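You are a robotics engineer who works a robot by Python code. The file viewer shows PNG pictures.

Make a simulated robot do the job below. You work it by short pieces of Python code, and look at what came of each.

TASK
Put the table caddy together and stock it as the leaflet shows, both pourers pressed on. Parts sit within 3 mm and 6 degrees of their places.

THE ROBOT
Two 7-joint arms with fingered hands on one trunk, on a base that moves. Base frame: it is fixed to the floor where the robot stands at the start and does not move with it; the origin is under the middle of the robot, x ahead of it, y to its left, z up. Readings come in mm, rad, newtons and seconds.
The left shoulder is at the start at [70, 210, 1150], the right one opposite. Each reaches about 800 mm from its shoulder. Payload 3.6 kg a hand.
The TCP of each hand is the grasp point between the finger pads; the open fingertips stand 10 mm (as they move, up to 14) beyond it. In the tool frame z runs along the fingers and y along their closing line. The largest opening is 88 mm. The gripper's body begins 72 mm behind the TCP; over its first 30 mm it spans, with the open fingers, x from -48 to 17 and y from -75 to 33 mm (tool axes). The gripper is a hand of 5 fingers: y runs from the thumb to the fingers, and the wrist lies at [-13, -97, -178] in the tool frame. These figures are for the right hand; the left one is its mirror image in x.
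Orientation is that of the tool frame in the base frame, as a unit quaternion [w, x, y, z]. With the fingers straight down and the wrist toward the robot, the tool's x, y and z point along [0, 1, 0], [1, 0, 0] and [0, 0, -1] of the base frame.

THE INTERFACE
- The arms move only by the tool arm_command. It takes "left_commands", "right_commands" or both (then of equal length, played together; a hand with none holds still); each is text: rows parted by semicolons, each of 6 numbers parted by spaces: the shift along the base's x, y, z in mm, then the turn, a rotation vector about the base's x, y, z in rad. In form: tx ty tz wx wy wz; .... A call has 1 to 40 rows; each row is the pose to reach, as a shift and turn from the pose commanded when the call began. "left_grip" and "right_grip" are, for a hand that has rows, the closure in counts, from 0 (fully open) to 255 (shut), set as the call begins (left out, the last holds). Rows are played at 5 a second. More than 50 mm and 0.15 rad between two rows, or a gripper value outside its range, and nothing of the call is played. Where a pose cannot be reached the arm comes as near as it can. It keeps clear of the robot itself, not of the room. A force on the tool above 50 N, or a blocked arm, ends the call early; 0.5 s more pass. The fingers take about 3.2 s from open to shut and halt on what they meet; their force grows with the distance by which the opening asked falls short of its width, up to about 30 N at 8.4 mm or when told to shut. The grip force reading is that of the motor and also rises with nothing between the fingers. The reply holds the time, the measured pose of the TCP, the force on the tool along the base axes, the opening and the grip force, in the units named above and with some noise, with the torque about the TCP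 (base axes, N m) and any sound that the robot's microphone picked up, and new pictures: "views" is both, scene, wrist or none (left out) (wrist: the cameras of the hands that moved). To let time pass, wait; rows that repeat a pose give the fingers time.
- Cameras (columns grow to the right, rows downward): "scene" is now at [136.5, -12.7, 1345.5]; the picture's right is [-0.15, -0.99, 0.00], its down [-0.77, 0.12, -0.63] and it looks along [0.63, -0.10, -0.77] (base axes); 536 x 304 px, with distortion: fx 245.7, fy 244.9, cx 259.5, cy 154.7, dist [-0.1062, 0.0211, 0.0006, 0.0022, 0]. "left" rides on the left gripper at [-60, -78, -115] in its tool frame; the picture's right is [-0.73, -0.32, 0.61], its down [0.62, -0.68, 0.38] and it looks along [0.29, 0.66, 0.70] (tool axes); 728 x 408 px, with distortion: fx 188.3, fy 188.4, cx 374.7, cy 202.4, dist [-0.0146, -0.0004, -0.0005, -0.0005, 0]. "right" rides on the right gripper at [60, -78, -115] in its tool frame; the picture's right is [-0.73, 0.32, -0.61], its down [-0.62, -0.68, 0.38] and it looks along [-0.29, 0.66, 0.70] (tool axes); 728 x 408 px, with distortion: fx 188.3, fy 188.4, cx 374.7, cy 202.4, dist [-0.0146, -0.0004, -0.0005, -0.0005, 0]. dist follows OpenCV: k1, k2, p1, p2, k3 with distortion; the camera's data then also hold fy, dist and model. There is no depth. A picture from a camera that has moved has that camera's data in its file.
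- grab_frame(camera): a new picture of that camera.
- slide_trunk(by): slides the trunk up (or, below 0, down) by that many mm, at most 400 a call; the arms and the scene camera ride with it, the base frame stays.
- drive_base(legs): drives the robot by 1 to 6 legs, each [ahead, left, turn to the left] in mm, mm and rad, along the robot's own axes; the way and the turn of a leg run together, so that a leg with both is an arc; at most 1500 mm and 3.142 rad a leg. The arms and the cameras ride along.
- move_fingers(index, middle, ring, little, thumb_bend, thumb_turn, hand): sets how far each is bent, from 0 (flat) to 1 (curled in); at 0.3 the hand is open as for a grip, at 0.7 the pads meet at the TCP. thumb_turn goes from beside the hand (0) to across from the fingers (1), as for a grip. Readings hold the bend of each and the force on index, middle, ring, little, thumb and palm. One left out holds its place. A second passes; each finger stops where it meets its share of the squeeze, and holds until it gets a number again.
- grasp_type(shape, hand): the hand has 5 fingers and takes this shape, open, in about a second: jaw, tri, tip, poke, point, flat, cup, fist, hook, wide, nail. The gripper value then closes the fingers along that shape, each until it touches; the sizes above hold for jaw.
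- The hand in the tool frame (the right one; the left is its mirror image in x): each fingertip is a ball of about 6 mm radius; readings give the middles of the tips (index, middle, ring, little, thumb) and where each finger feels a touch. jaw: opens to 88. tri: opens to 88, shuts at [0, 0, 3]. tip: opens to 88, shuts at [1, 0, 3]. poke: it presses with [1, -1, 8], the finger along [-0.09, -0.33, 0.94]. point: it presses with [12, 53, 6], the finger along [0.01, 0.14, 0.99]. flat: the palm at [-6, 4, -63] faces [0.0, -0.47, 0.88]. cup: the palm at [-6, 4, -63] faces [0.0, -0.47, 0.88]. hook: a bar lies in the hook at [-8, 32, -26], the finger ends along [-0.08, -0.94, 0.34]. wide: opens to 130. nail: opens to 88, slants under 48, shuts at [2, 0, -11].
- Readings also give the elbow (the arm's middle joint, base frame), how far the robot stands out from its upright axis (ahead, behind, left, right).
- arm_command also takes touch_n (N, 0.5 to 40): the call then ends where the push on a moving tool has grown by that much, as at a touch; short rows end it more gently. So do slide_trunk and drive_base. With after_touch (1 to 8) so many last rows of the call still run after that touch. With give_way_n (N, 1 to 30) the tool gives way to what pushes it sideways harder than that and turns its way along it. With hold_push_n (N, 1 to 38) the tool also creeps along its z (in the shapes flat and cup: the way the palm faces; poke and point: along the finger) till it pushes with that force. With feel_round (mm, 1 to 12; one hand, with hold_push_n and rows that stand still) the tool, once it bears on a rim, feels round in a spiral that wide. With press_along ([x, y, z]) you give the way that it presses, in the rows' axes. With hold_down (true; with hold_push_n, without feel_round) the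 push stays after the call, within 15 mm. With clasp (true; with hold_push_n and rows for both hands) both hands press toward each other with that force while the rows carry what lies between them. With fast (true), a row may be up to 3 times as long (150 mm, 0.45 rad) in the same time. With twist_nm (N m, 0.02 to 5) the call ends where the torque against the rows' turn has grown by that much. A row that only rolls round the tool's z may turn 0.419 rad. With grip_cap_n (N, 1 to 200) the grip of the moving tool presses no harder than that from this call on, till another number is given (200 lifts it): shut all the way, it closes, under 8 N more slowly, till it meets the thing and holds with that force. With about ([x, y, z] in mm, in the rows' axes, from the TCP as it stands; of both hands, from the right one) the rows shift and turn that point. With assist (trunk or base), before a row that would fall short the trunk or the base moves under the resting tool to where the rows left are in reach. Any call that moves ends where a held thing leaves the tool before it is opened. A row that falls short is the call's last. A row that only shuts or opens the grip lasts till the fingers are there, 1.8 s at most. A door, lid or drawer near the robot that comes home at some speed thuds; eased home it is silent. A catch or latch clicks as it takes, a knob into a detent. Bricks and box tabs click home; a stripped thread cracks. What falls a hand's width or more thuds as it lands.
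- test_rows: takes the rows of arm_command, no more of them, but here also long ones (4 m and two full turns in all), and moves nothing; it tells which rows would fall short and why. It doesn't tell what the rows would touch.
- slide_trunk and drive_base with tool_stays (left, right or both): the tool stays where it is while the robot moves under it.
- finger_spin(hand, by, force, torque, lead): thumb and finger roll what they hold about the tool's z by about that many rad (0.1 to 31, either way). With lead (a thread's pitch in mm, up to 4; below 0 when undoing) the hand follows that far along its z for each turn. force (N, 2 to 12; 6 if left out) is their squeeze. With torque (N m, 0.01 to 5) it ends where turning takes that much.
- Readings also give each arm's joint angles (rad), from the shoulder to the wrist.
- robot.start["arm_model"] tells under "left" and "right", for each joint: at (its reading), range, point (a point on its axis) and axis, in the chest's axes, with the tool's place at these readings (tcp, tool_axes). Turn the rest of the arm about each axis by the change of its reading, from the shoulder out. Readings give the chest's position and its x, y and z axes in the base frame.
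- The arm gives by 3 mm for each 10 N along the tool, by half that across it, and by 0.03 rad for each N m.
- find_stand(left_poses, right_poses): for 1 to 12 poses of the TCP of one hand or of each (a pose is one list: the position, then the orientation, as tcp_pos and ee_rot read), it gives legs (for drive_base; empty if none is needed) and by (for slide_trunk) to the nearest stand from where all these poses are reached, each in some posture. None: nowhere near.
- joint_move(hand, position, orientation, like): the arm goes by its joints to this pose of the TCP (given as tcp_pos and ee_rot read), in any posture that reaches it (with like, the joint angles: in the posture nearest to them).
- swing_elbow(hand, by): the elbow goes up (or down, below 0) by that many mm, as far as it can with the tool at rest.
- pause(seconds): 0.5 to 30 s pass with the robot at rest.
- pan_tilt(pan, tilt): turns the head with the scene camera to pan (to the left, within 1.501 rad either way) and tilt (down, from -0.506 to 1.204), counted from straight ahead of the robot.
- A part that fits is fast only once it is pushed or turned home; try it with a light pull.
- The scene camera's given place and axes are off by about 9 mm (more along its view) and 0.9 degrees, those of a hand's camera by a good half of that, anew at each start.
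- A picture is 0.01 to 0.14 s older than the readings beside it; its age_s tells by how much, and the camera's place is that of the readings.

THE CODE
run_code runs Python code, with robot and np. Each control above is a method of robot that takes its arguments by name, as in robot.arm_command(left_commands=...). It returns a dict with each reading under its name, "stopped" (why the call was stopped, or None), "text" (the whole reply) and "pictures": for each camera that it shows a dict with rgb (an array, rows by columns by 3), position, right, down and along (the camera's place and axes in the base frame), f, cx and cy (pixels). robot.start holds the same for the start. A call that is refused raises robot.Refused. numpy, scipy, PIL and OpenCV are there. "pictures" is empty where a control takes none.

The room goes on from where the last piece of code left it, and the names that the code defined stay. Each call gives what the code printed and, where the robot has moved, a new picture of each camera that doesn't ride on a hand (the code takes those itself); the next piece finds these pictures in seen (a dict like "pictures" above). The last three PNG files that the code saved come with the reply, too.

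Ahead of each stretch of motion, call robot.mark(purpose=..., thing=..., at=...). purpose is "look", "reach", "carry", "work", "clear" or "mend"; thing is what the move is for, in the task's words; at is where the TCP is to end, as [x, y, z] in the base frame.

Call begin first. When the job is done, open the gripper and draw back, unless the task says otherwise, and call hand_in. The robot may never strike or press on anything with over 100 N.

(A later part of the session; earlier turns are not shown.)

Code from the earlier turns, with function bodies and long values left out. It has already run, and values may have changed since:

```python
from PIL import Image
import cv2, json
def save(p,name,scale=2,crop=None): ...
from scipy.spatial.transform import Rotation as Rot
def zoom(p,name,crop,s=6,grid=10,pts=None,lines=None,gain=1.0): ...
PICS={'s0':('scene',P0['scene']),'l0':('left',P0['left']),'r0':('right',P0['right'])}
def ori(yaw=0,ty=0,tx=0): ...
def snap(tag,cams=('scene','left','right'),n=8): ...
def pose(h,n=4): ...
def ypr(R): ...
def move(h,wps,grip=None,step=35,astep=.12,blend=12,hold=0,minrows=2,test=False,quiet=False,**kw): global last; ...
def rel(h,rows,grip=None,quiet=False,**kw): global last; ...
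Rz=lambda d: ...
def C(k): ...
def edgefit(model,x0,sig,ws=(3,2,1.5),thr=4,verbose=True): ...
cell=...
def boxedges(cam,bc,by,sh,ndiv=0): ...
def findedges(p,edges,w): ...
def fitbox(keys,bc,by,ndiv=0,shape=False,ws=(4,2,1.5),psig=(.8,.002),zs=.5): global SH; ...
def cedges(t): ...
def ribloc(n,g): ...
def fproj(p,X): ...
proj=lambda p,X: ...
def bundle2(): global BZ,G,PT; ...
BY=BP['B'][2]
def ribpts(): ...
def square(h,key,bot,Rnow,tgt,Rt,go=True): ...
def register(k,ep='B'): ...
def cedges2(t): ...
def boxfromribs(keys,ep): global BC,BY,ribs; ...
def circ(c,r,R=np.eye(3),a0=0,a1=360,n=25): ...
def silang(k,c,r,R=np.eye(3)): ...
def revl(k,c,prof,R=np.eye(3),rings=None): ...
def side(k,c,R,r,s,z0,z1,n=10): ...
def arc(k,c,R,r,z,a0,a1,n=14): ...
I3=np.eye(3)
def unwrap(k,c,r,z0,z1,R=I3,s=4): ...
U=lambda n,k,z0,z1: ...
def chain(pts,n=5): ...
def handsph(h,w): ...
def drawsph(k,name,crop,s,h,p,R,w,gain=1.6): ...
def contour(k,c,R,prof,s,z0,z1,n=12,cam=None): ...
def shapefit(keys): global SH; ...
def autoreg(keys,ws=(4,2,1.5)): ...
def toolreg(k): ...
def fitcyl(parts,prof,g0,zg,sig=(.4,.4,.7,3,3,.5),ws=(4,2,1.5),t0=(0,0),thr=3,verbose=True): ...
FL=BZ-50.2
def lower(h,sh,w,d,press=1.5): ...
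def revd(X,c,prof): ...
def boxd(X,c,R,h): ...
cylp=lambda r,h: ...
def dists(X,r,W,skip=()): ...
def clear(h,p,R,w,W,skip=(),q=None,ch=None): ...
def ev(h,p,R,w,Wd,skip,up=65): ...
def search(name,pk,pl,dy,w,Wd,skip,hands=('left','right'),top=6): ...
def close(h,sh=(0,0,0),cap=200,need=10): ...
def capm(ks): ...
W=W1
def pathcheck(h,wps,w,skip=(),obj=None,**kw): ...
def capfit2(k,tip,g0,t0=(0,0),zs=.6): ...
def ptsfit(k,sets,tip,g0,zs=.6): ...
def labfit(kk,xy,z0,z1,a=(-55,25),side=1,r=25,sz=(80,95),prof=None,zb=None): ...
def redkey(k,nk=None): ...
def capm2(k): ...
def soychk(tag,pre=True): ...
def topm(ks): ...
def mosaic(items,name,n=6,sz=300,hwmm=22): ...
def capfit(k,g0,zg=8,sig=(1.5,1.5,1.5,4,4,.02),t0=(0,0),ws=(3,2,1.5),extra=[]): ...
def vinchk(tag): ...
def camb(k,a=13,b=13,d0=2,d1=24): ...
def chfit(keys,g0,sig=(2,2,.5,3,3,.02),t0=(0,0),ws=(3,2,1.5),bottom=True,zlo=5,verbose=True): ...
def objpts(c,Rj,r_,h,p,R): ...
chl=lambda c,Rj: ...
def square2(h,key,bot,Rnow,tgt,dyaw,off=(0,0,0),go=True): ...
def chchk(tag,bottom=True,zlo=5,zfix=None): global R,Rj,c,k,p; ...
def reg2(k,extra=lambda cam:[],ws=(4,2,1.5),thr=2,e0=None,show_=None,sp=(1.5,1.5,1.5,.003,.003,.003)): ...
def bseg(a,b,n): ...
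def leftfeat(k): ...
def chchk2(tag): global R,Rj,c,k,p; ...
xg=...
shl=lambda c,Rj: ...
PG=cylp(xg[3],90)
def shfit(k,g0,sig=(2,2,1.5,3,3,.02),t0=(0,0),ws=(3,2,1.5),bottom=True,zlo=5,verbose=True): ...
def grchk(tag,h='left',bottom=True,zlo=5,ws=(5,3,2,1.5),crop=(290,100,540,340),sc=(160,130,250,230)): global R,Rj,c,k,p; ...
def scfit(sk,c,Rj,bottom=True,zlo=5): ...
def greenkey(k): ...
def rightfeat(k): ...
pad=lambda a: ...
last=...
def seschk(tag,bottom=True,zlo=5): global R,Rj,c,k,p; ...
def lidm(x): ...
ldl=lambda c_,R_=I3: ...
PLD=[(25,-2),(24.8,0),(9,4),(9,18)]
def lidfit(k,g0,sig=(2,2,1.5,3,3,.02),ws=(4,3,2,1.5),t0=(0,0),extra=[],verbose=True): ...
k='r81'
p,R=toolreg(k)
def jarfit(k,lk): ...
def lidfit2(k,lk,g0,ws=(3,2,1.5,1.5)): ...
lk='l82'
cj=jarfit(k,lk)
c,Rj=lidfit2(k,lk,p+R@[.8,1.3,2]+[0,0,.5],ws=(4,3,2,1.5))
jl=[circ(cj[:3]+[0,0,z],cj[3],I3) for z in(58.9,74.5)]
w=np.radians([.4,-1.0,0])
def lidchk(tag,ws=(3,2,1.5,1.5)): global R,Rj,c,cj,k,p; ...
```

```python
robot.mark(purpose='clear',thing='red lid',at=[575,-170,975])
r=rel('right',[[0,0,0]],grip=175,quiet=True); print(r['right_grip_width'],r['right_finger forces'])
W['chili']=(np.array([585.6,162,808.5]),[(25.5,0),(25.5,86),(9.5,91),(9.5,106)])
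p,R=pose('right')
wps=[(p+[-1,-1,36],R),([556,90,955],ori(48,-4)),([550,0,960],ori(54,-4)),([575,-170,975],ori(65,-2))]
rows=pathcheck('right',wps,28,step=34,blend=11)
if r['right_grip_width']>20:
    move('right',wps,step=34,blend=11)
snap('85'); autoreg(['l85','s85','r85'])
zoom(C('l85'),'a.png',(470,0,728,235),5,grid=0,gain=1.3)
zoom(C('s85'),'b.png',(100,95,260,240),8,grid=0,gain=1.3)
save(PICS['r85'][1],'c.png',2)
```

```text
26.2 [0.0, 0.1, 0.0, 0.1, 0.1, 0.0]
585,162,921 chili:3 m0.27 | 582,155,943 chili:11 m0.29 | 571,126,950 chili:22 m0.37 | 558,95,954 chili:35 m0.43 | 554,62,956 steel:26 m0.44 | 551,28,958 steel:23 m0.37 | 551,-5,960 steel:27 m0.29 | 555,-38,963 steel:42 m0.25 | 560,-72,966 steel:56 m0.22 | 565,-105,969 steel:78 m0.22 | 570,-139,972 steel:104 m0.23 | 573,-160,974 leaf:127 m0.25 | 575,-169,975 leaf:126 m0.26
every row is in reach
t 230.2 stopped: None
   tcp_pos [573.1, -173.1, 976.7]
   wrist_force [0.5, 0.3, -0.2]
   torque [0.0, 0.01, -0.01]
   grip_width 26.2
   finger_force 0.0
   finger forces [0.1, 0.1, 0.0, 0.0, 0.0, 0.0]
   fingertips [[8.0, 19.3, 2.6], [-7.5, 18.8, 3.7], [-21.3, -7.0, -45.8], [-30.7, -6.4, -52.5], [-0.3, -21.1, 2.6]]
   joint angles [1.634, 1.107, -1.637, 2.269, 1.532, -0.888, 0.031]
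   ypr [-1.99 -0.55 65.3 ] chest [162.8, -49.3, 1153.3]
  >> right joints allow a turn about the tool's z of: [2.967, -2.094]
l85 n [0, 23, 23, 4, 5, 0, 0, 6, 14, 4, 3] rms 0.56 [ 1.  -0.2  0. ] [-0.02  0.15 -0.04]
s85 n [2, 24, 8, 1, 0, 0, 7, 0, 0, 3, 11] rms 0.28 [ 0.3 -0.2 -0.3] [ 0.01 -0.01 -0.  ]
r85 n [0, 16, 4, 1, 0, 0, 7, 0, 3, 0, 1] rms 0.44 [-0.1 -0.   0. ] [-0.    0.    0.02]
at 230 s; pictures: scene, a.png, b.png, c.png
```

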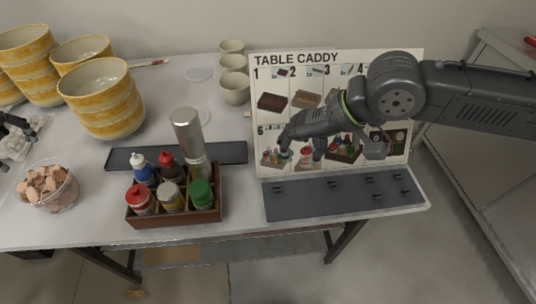

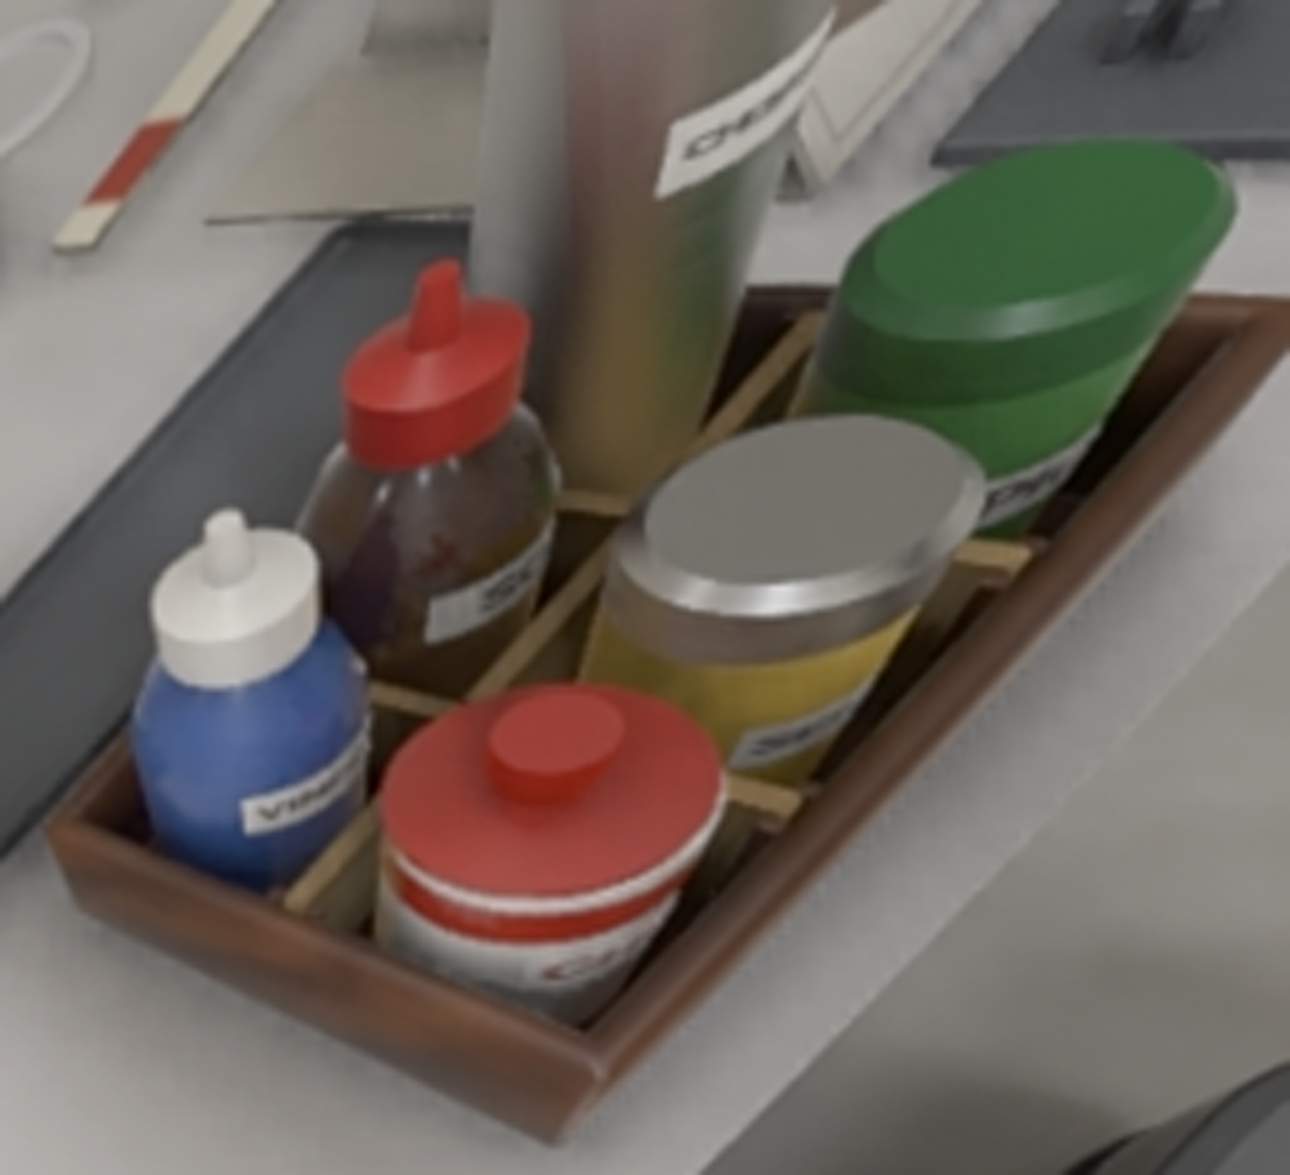

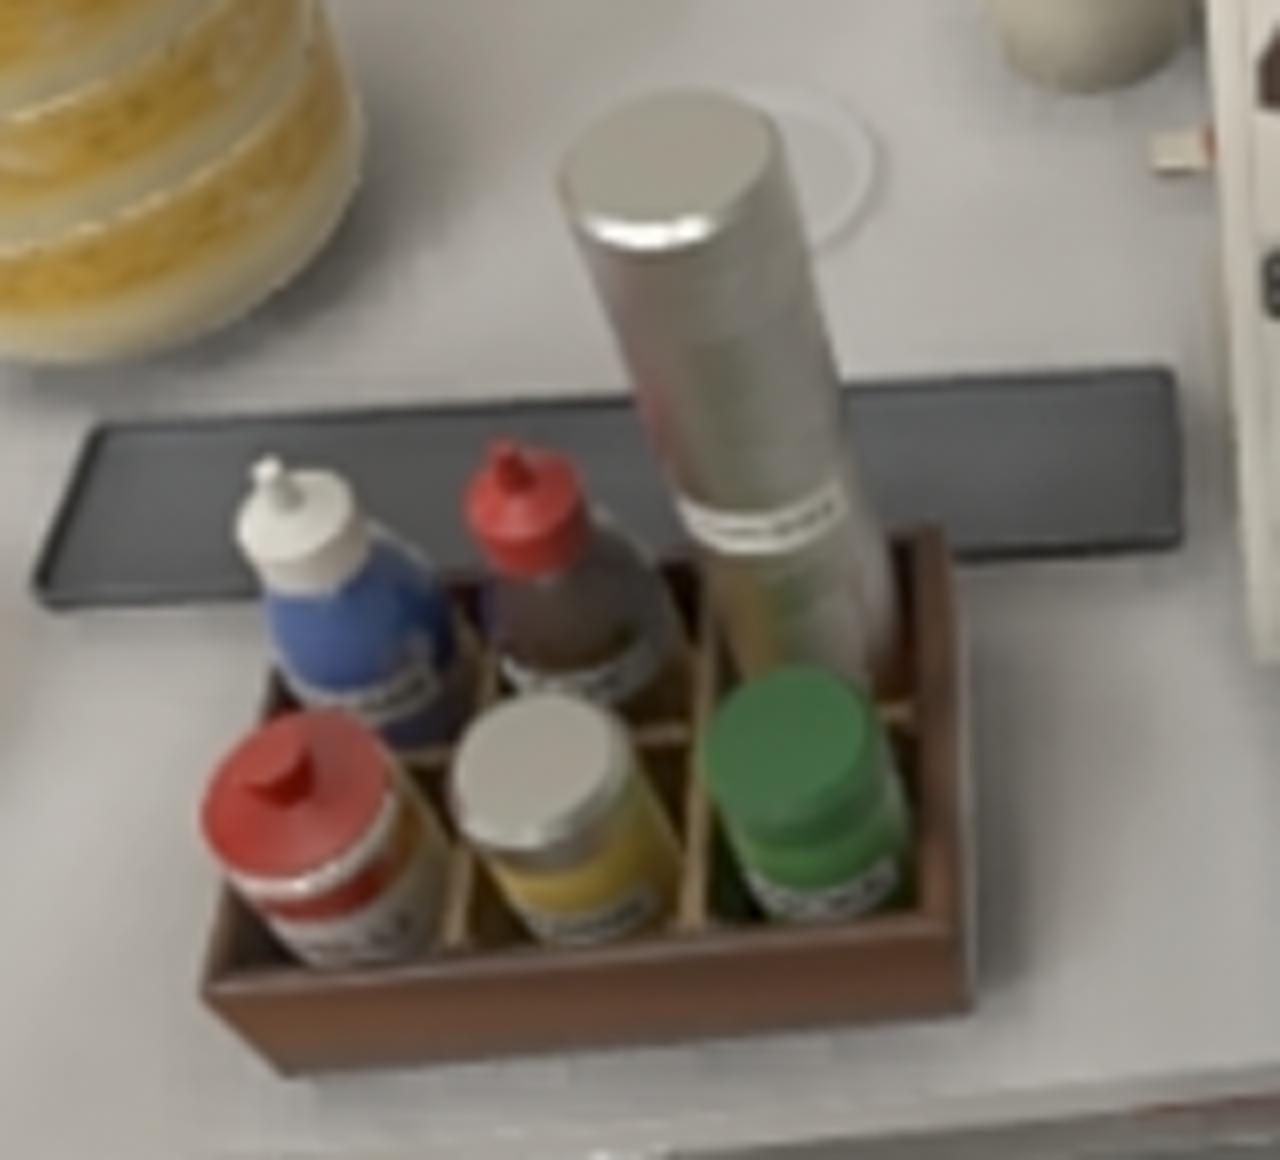

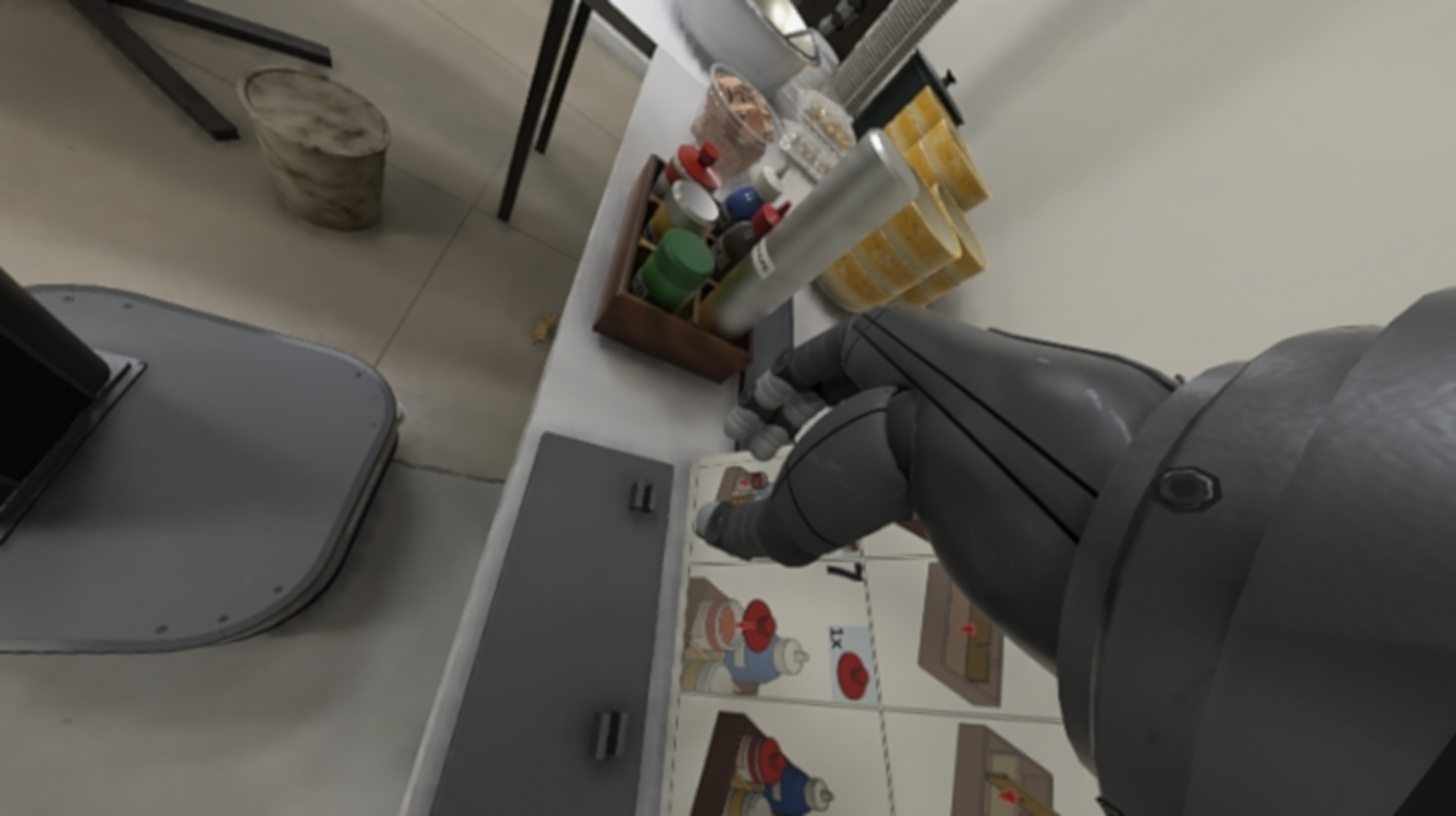

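```python
def rep(n,x,dx,dy): 
    d=Rz(BY).T@(np.r_[x[:2],0]-np.r_[cell(dx,dy,0)[:2],0]); print('%-8s'%n,x[:3].round(1),'off',d[:2].round(1),'|%.1f|'%np.hypot(*d[:2]))
capv=lambda ks:(lambda x:[a for kk in ks for a in(arc(kk,x[:3],I3,x[3],0,-70,70),arc(kk,x[:3],I3,x[3],16.2,-70,70),arc(kk,x[:3],I3,x[3],16.2,90,130,6),arc(kk,x[:3],I3,x[3],16.2,230,270,6))])
rep('vinegar',edgefit(capv(['l85','s85','r76','l67']),[650,159.2,914.4,15],[3,3,2,.2],ws=(2,1.5,1.5),thr=2,verbose=False),32.4,64.7)
rep('soy',edgefit(capv(['l85','s85','l58']),[648.3,96.4,914.4,15],[3,3,2,.2],ws=(2,1.5,1.5),thr=2,verbose=False),32.4,0)
rep('tube',fitcyl([('l85','side',70,140),('s85','side',90,200),('r85','side',90,200)],cylp(25.3,233),[649,30.8,FL],0,sig=(2,2,.02,.02,.02,.5),ws=(2,1.5,1.5),verbose=False)[0],32.4,-64.7)
for n,X,dy in(('sesame',[584.3,96.7,809],0),('picks',[583,31.2,809],-64.7)):
    rep(n,fitcyl([(kk,'arc',xg[5],xg[4],-180,160) for kk in('l85','s85','r85')]+[(kk,'arc',xg[3],xg[6],-70,70) for kk in('l85','s85')]+[(kk,'side',55,84) for kk in('l85','s85','r85')],PG,X,0,sig=(2,2,2,.02,.02,.2),ws=(2,1.5,1.5),thr=2,verbose=False)[0],-32.4,dy)
cj=jarfit('r84','l85'); rep('chili',cj,-32.4,64.7)
cl,Rl_=fitcyl([(redkey(kk),'arc',24.8,0,90,270) for kk in('l85','s85')]+[(redkey(kk),'arc',24.8,-1.5,-80,80) for kk in('l85','s85')]+[(redkey('r85'),'arc',24.8,0,80,150),(redkey('r85'),'arc',24.8,0,210,280),('l85','arc',9,18,-90,90)],PLD,[585.8,162.5,894.3],0,sig=(2,2,2,3,3,.3),ws=(2,1.5,1.5),thr=2,verbose=False); rep('lid',cl,-32.4,64.7); print('lid tilt',np.degrees(Rot.from_matrix(Rl_).as_rotvec()).round(1))
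a=robot.start['pictures']['scene']['rgb']; Image.fromarray(cv2.resize(np.vstack([a,PICS['s85'][1]['rgb']]),None,fx=2,fy=2,interpolation=cv2.INTER_CUBIC)).save('a.png')
```

```text
vinegar  [650.5 158.9 914.5] off [-0.  -1.2] |1.2|
soy      [647.1  97.4 915.9] off [-2.1  2. ] |2.9|
tube     [647.4  31.5 805.5] off [-0.4  0.8] |0.9|
sesame   [583.8  96.3 809.2] off [-0.6 -0.4] |0.7|
picks    [582.6  30.4 809.7] off [-0.3 -1.6] |1.6|
r84 n14 -0.04/0.26 | r84 n14 -0.41/0.17 | l85 n14 0.46/0.07 | l85 n14 0.26/0.21 | r84 n8 0.08/0.07 | r84 n7 0.15/0.22 | l85 n7 0.29/0.74 | l85 n8 0.16/0.16
x [585.21 162.41 810.73  25.15] 
sd [0.1  0.08 0.28 0.07]
chili    [585.2 162.4 810.7] off [-0.5  1. ] |1.1|
lid      [586.6 162.2 894.3] off [0.9 0.8] |1.2|
lid tilt [ 0.3 -0.3  0. ]
at 230 s; pictures: a.png
```

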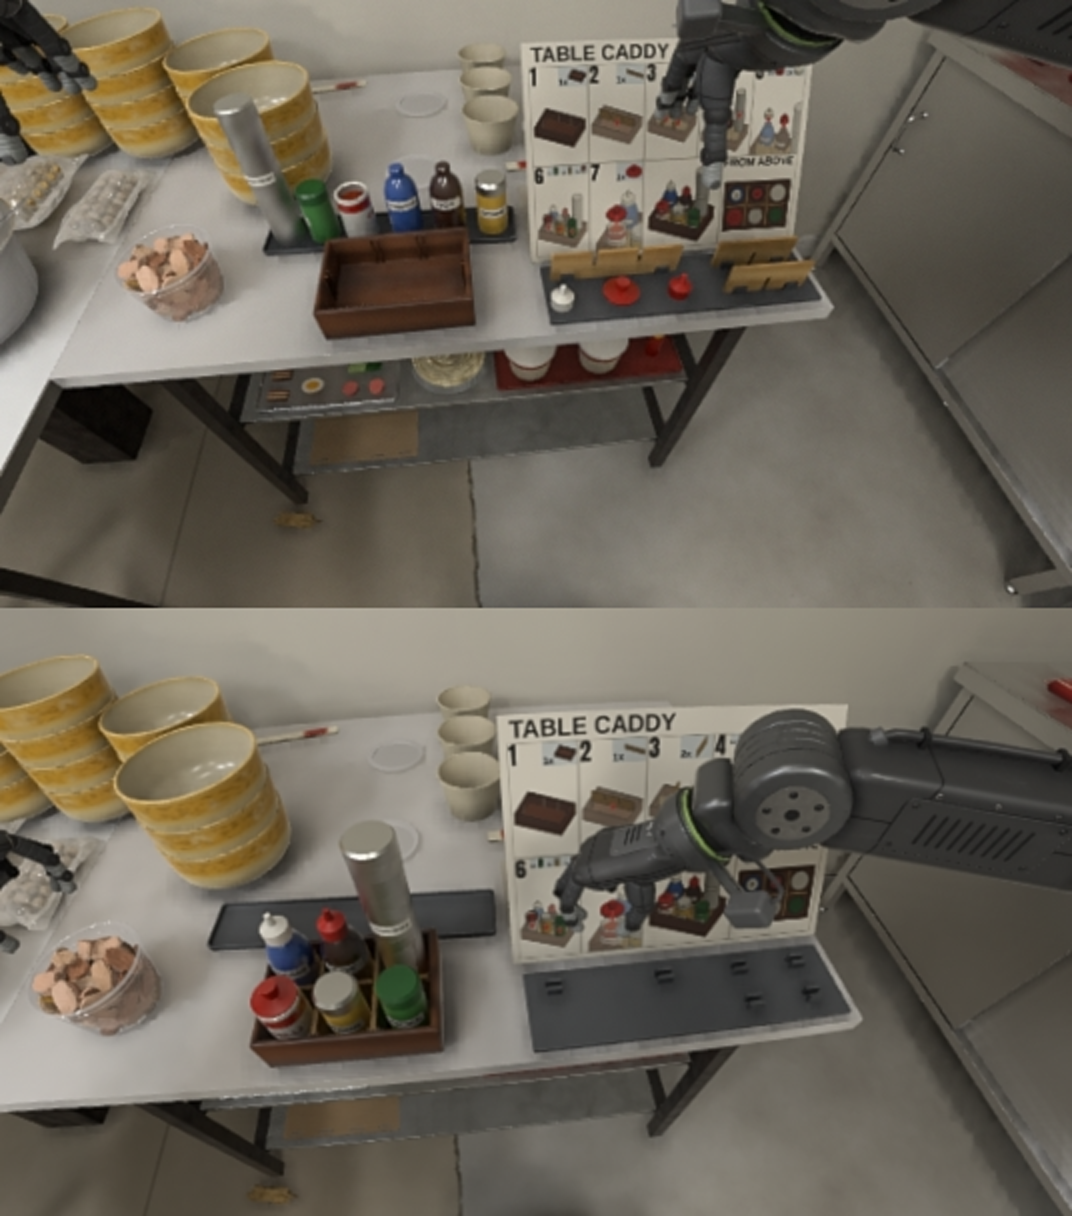

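```python
ks=['l50','l54','l58','l59','l67','l73','l85','s62','s67','s85','r85','l70']
X=np.array([648.1,96.5,914.4])
pl_=lambda X:[circ(X+[0,0,z],r_,I3) for r_,z in((15,0),(15,16.1),(3,35.2))]
mosaic([(kk,X+[0,0,16],pl_(X)) for kk in ks],'a.png',n=4,sz=400,hwmm=26)
for kk in ks[:10]:
    d=X-C(kk)['position']; az=np.arctan2(d[1],d[0])
    kr=redkey(kk)
    m=capm2(kk) if kk=='l50' else (lambda x:[arc(kr,x[:3],I3,x[3],0,-75,75),arc(kr,x[:3],I3,x[3],x[4],90,135,8),arc(kr,x[:3],I3,x[3],x[4],225,270,8)])
    if kk=='l59': m=lambda x:[arc(kr,x[:3],I3,x[3],x[4],0,345,24)]
    x=edgefit(m,[*X,14.9,16.2],[3,3,.01,.5,.01],ws=(3,2,1.5) if kk not in('l59','l67') else (8,4,2,1.5),thr=2,verbose=False)
    print(kk,'az %.0f el %.0f'%(np.degrees(az),np.degrees(np.arctan2(-d[2],np.hypot(*d[:2])))),x.round(2),'perp %.2f along %.2f'%((x[:2]-X[:2])@[-np.sin(az),np.cos(az)],(x[:2]-X[:2])@[np.cos(az),np.sin(az)]))
```

```text
l50 az 21 el 56 [648.11  96.35 914.4   14.9   16.2 ] perp -0.15 along -0.04
l54 az -25 el 56 [648.5   96.59 914.4   15.3   16.2 ] perp 0.25 along 0.32
l58 az -32 el 48 [648.08  96.95 914.4   15.16  16.2 ] perp 0.37 along -0.26
l59 az -94 el 84 [647.99  96.42 914.4   15.1   16.2 ] perp -0.10 along 0.09
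l67 az -102 el 50 [648.03  96.22 914.4   15.46  16.2 ] perp -0.01 along 0.29
l73 az -62 el 43 [647.73  96.4  914.4   15.64  16.2 ] perp -0.37 along -0.08
l85 az -62 el 43 [647.81  95.74 914.4   15.62  16.2 ] perp -0.61 along 0.54
s62 az 25 el 48 [648.83  96.79 914.4   15.24  16.2 ] perp -0.04 along 0.78
s67 az 25 el 48 [648.73  97.57 914.4   15.83  16.2 ] perp 0.71 along 1.02
s85 az 24 el 48 [649.67  97.6  914.4   15.85  16.2 ] perp 0.35 along 1.88
at 230 s; pictures: a.png
```

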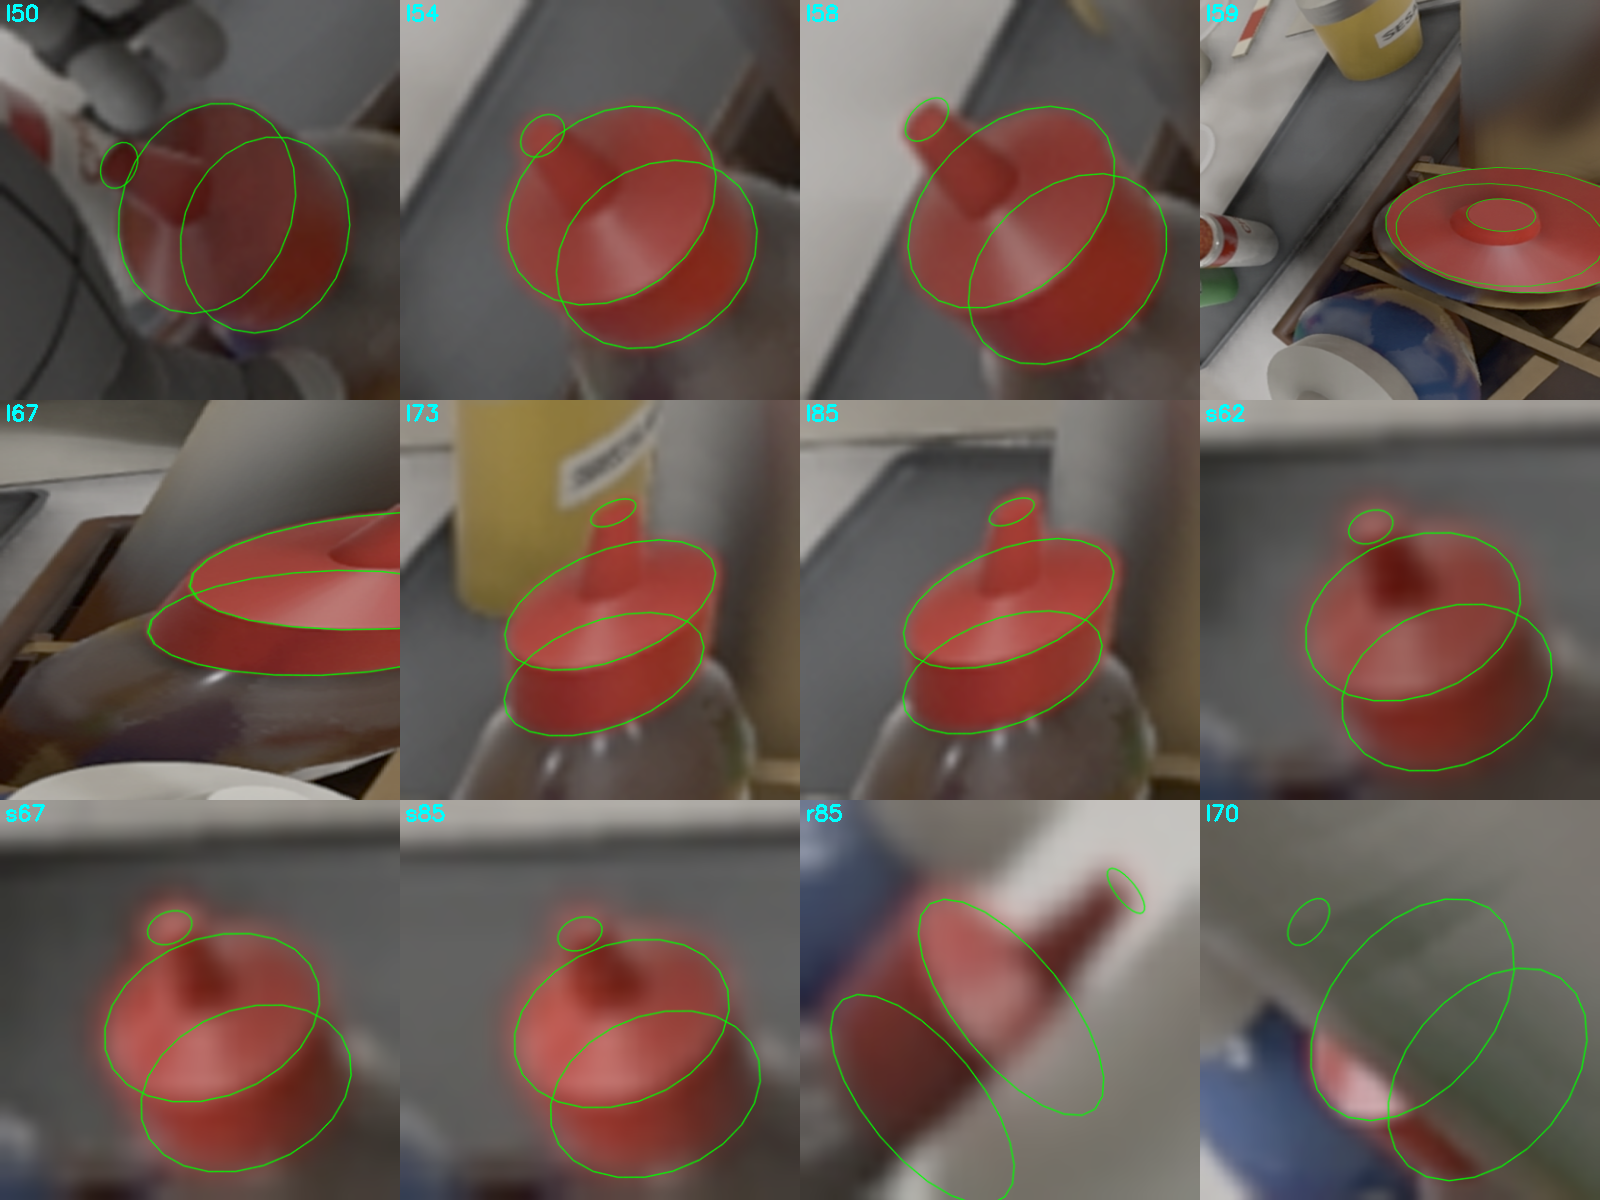

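```python
robot.mark(purpose='clear',thing='table caddy',at=[573,-173,977])
r=rel('right',[[0,0,0]],grip=70,quiet=True); print(r['right_grip_width'],r['left_grip_width'],r['right_wrist_force'],r['left_wrist_force'],r['stopped'])
```

```text
65.9 57.5 [0.5, -0.7, -0.4] [0.3, -0.5, -1.1] None
at 231 s; pictures: scene
```

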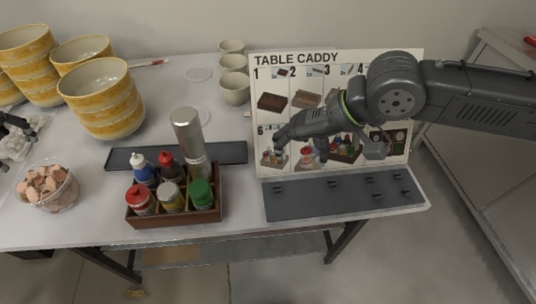

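Request:
hand_in()

```text
Handed in.
```

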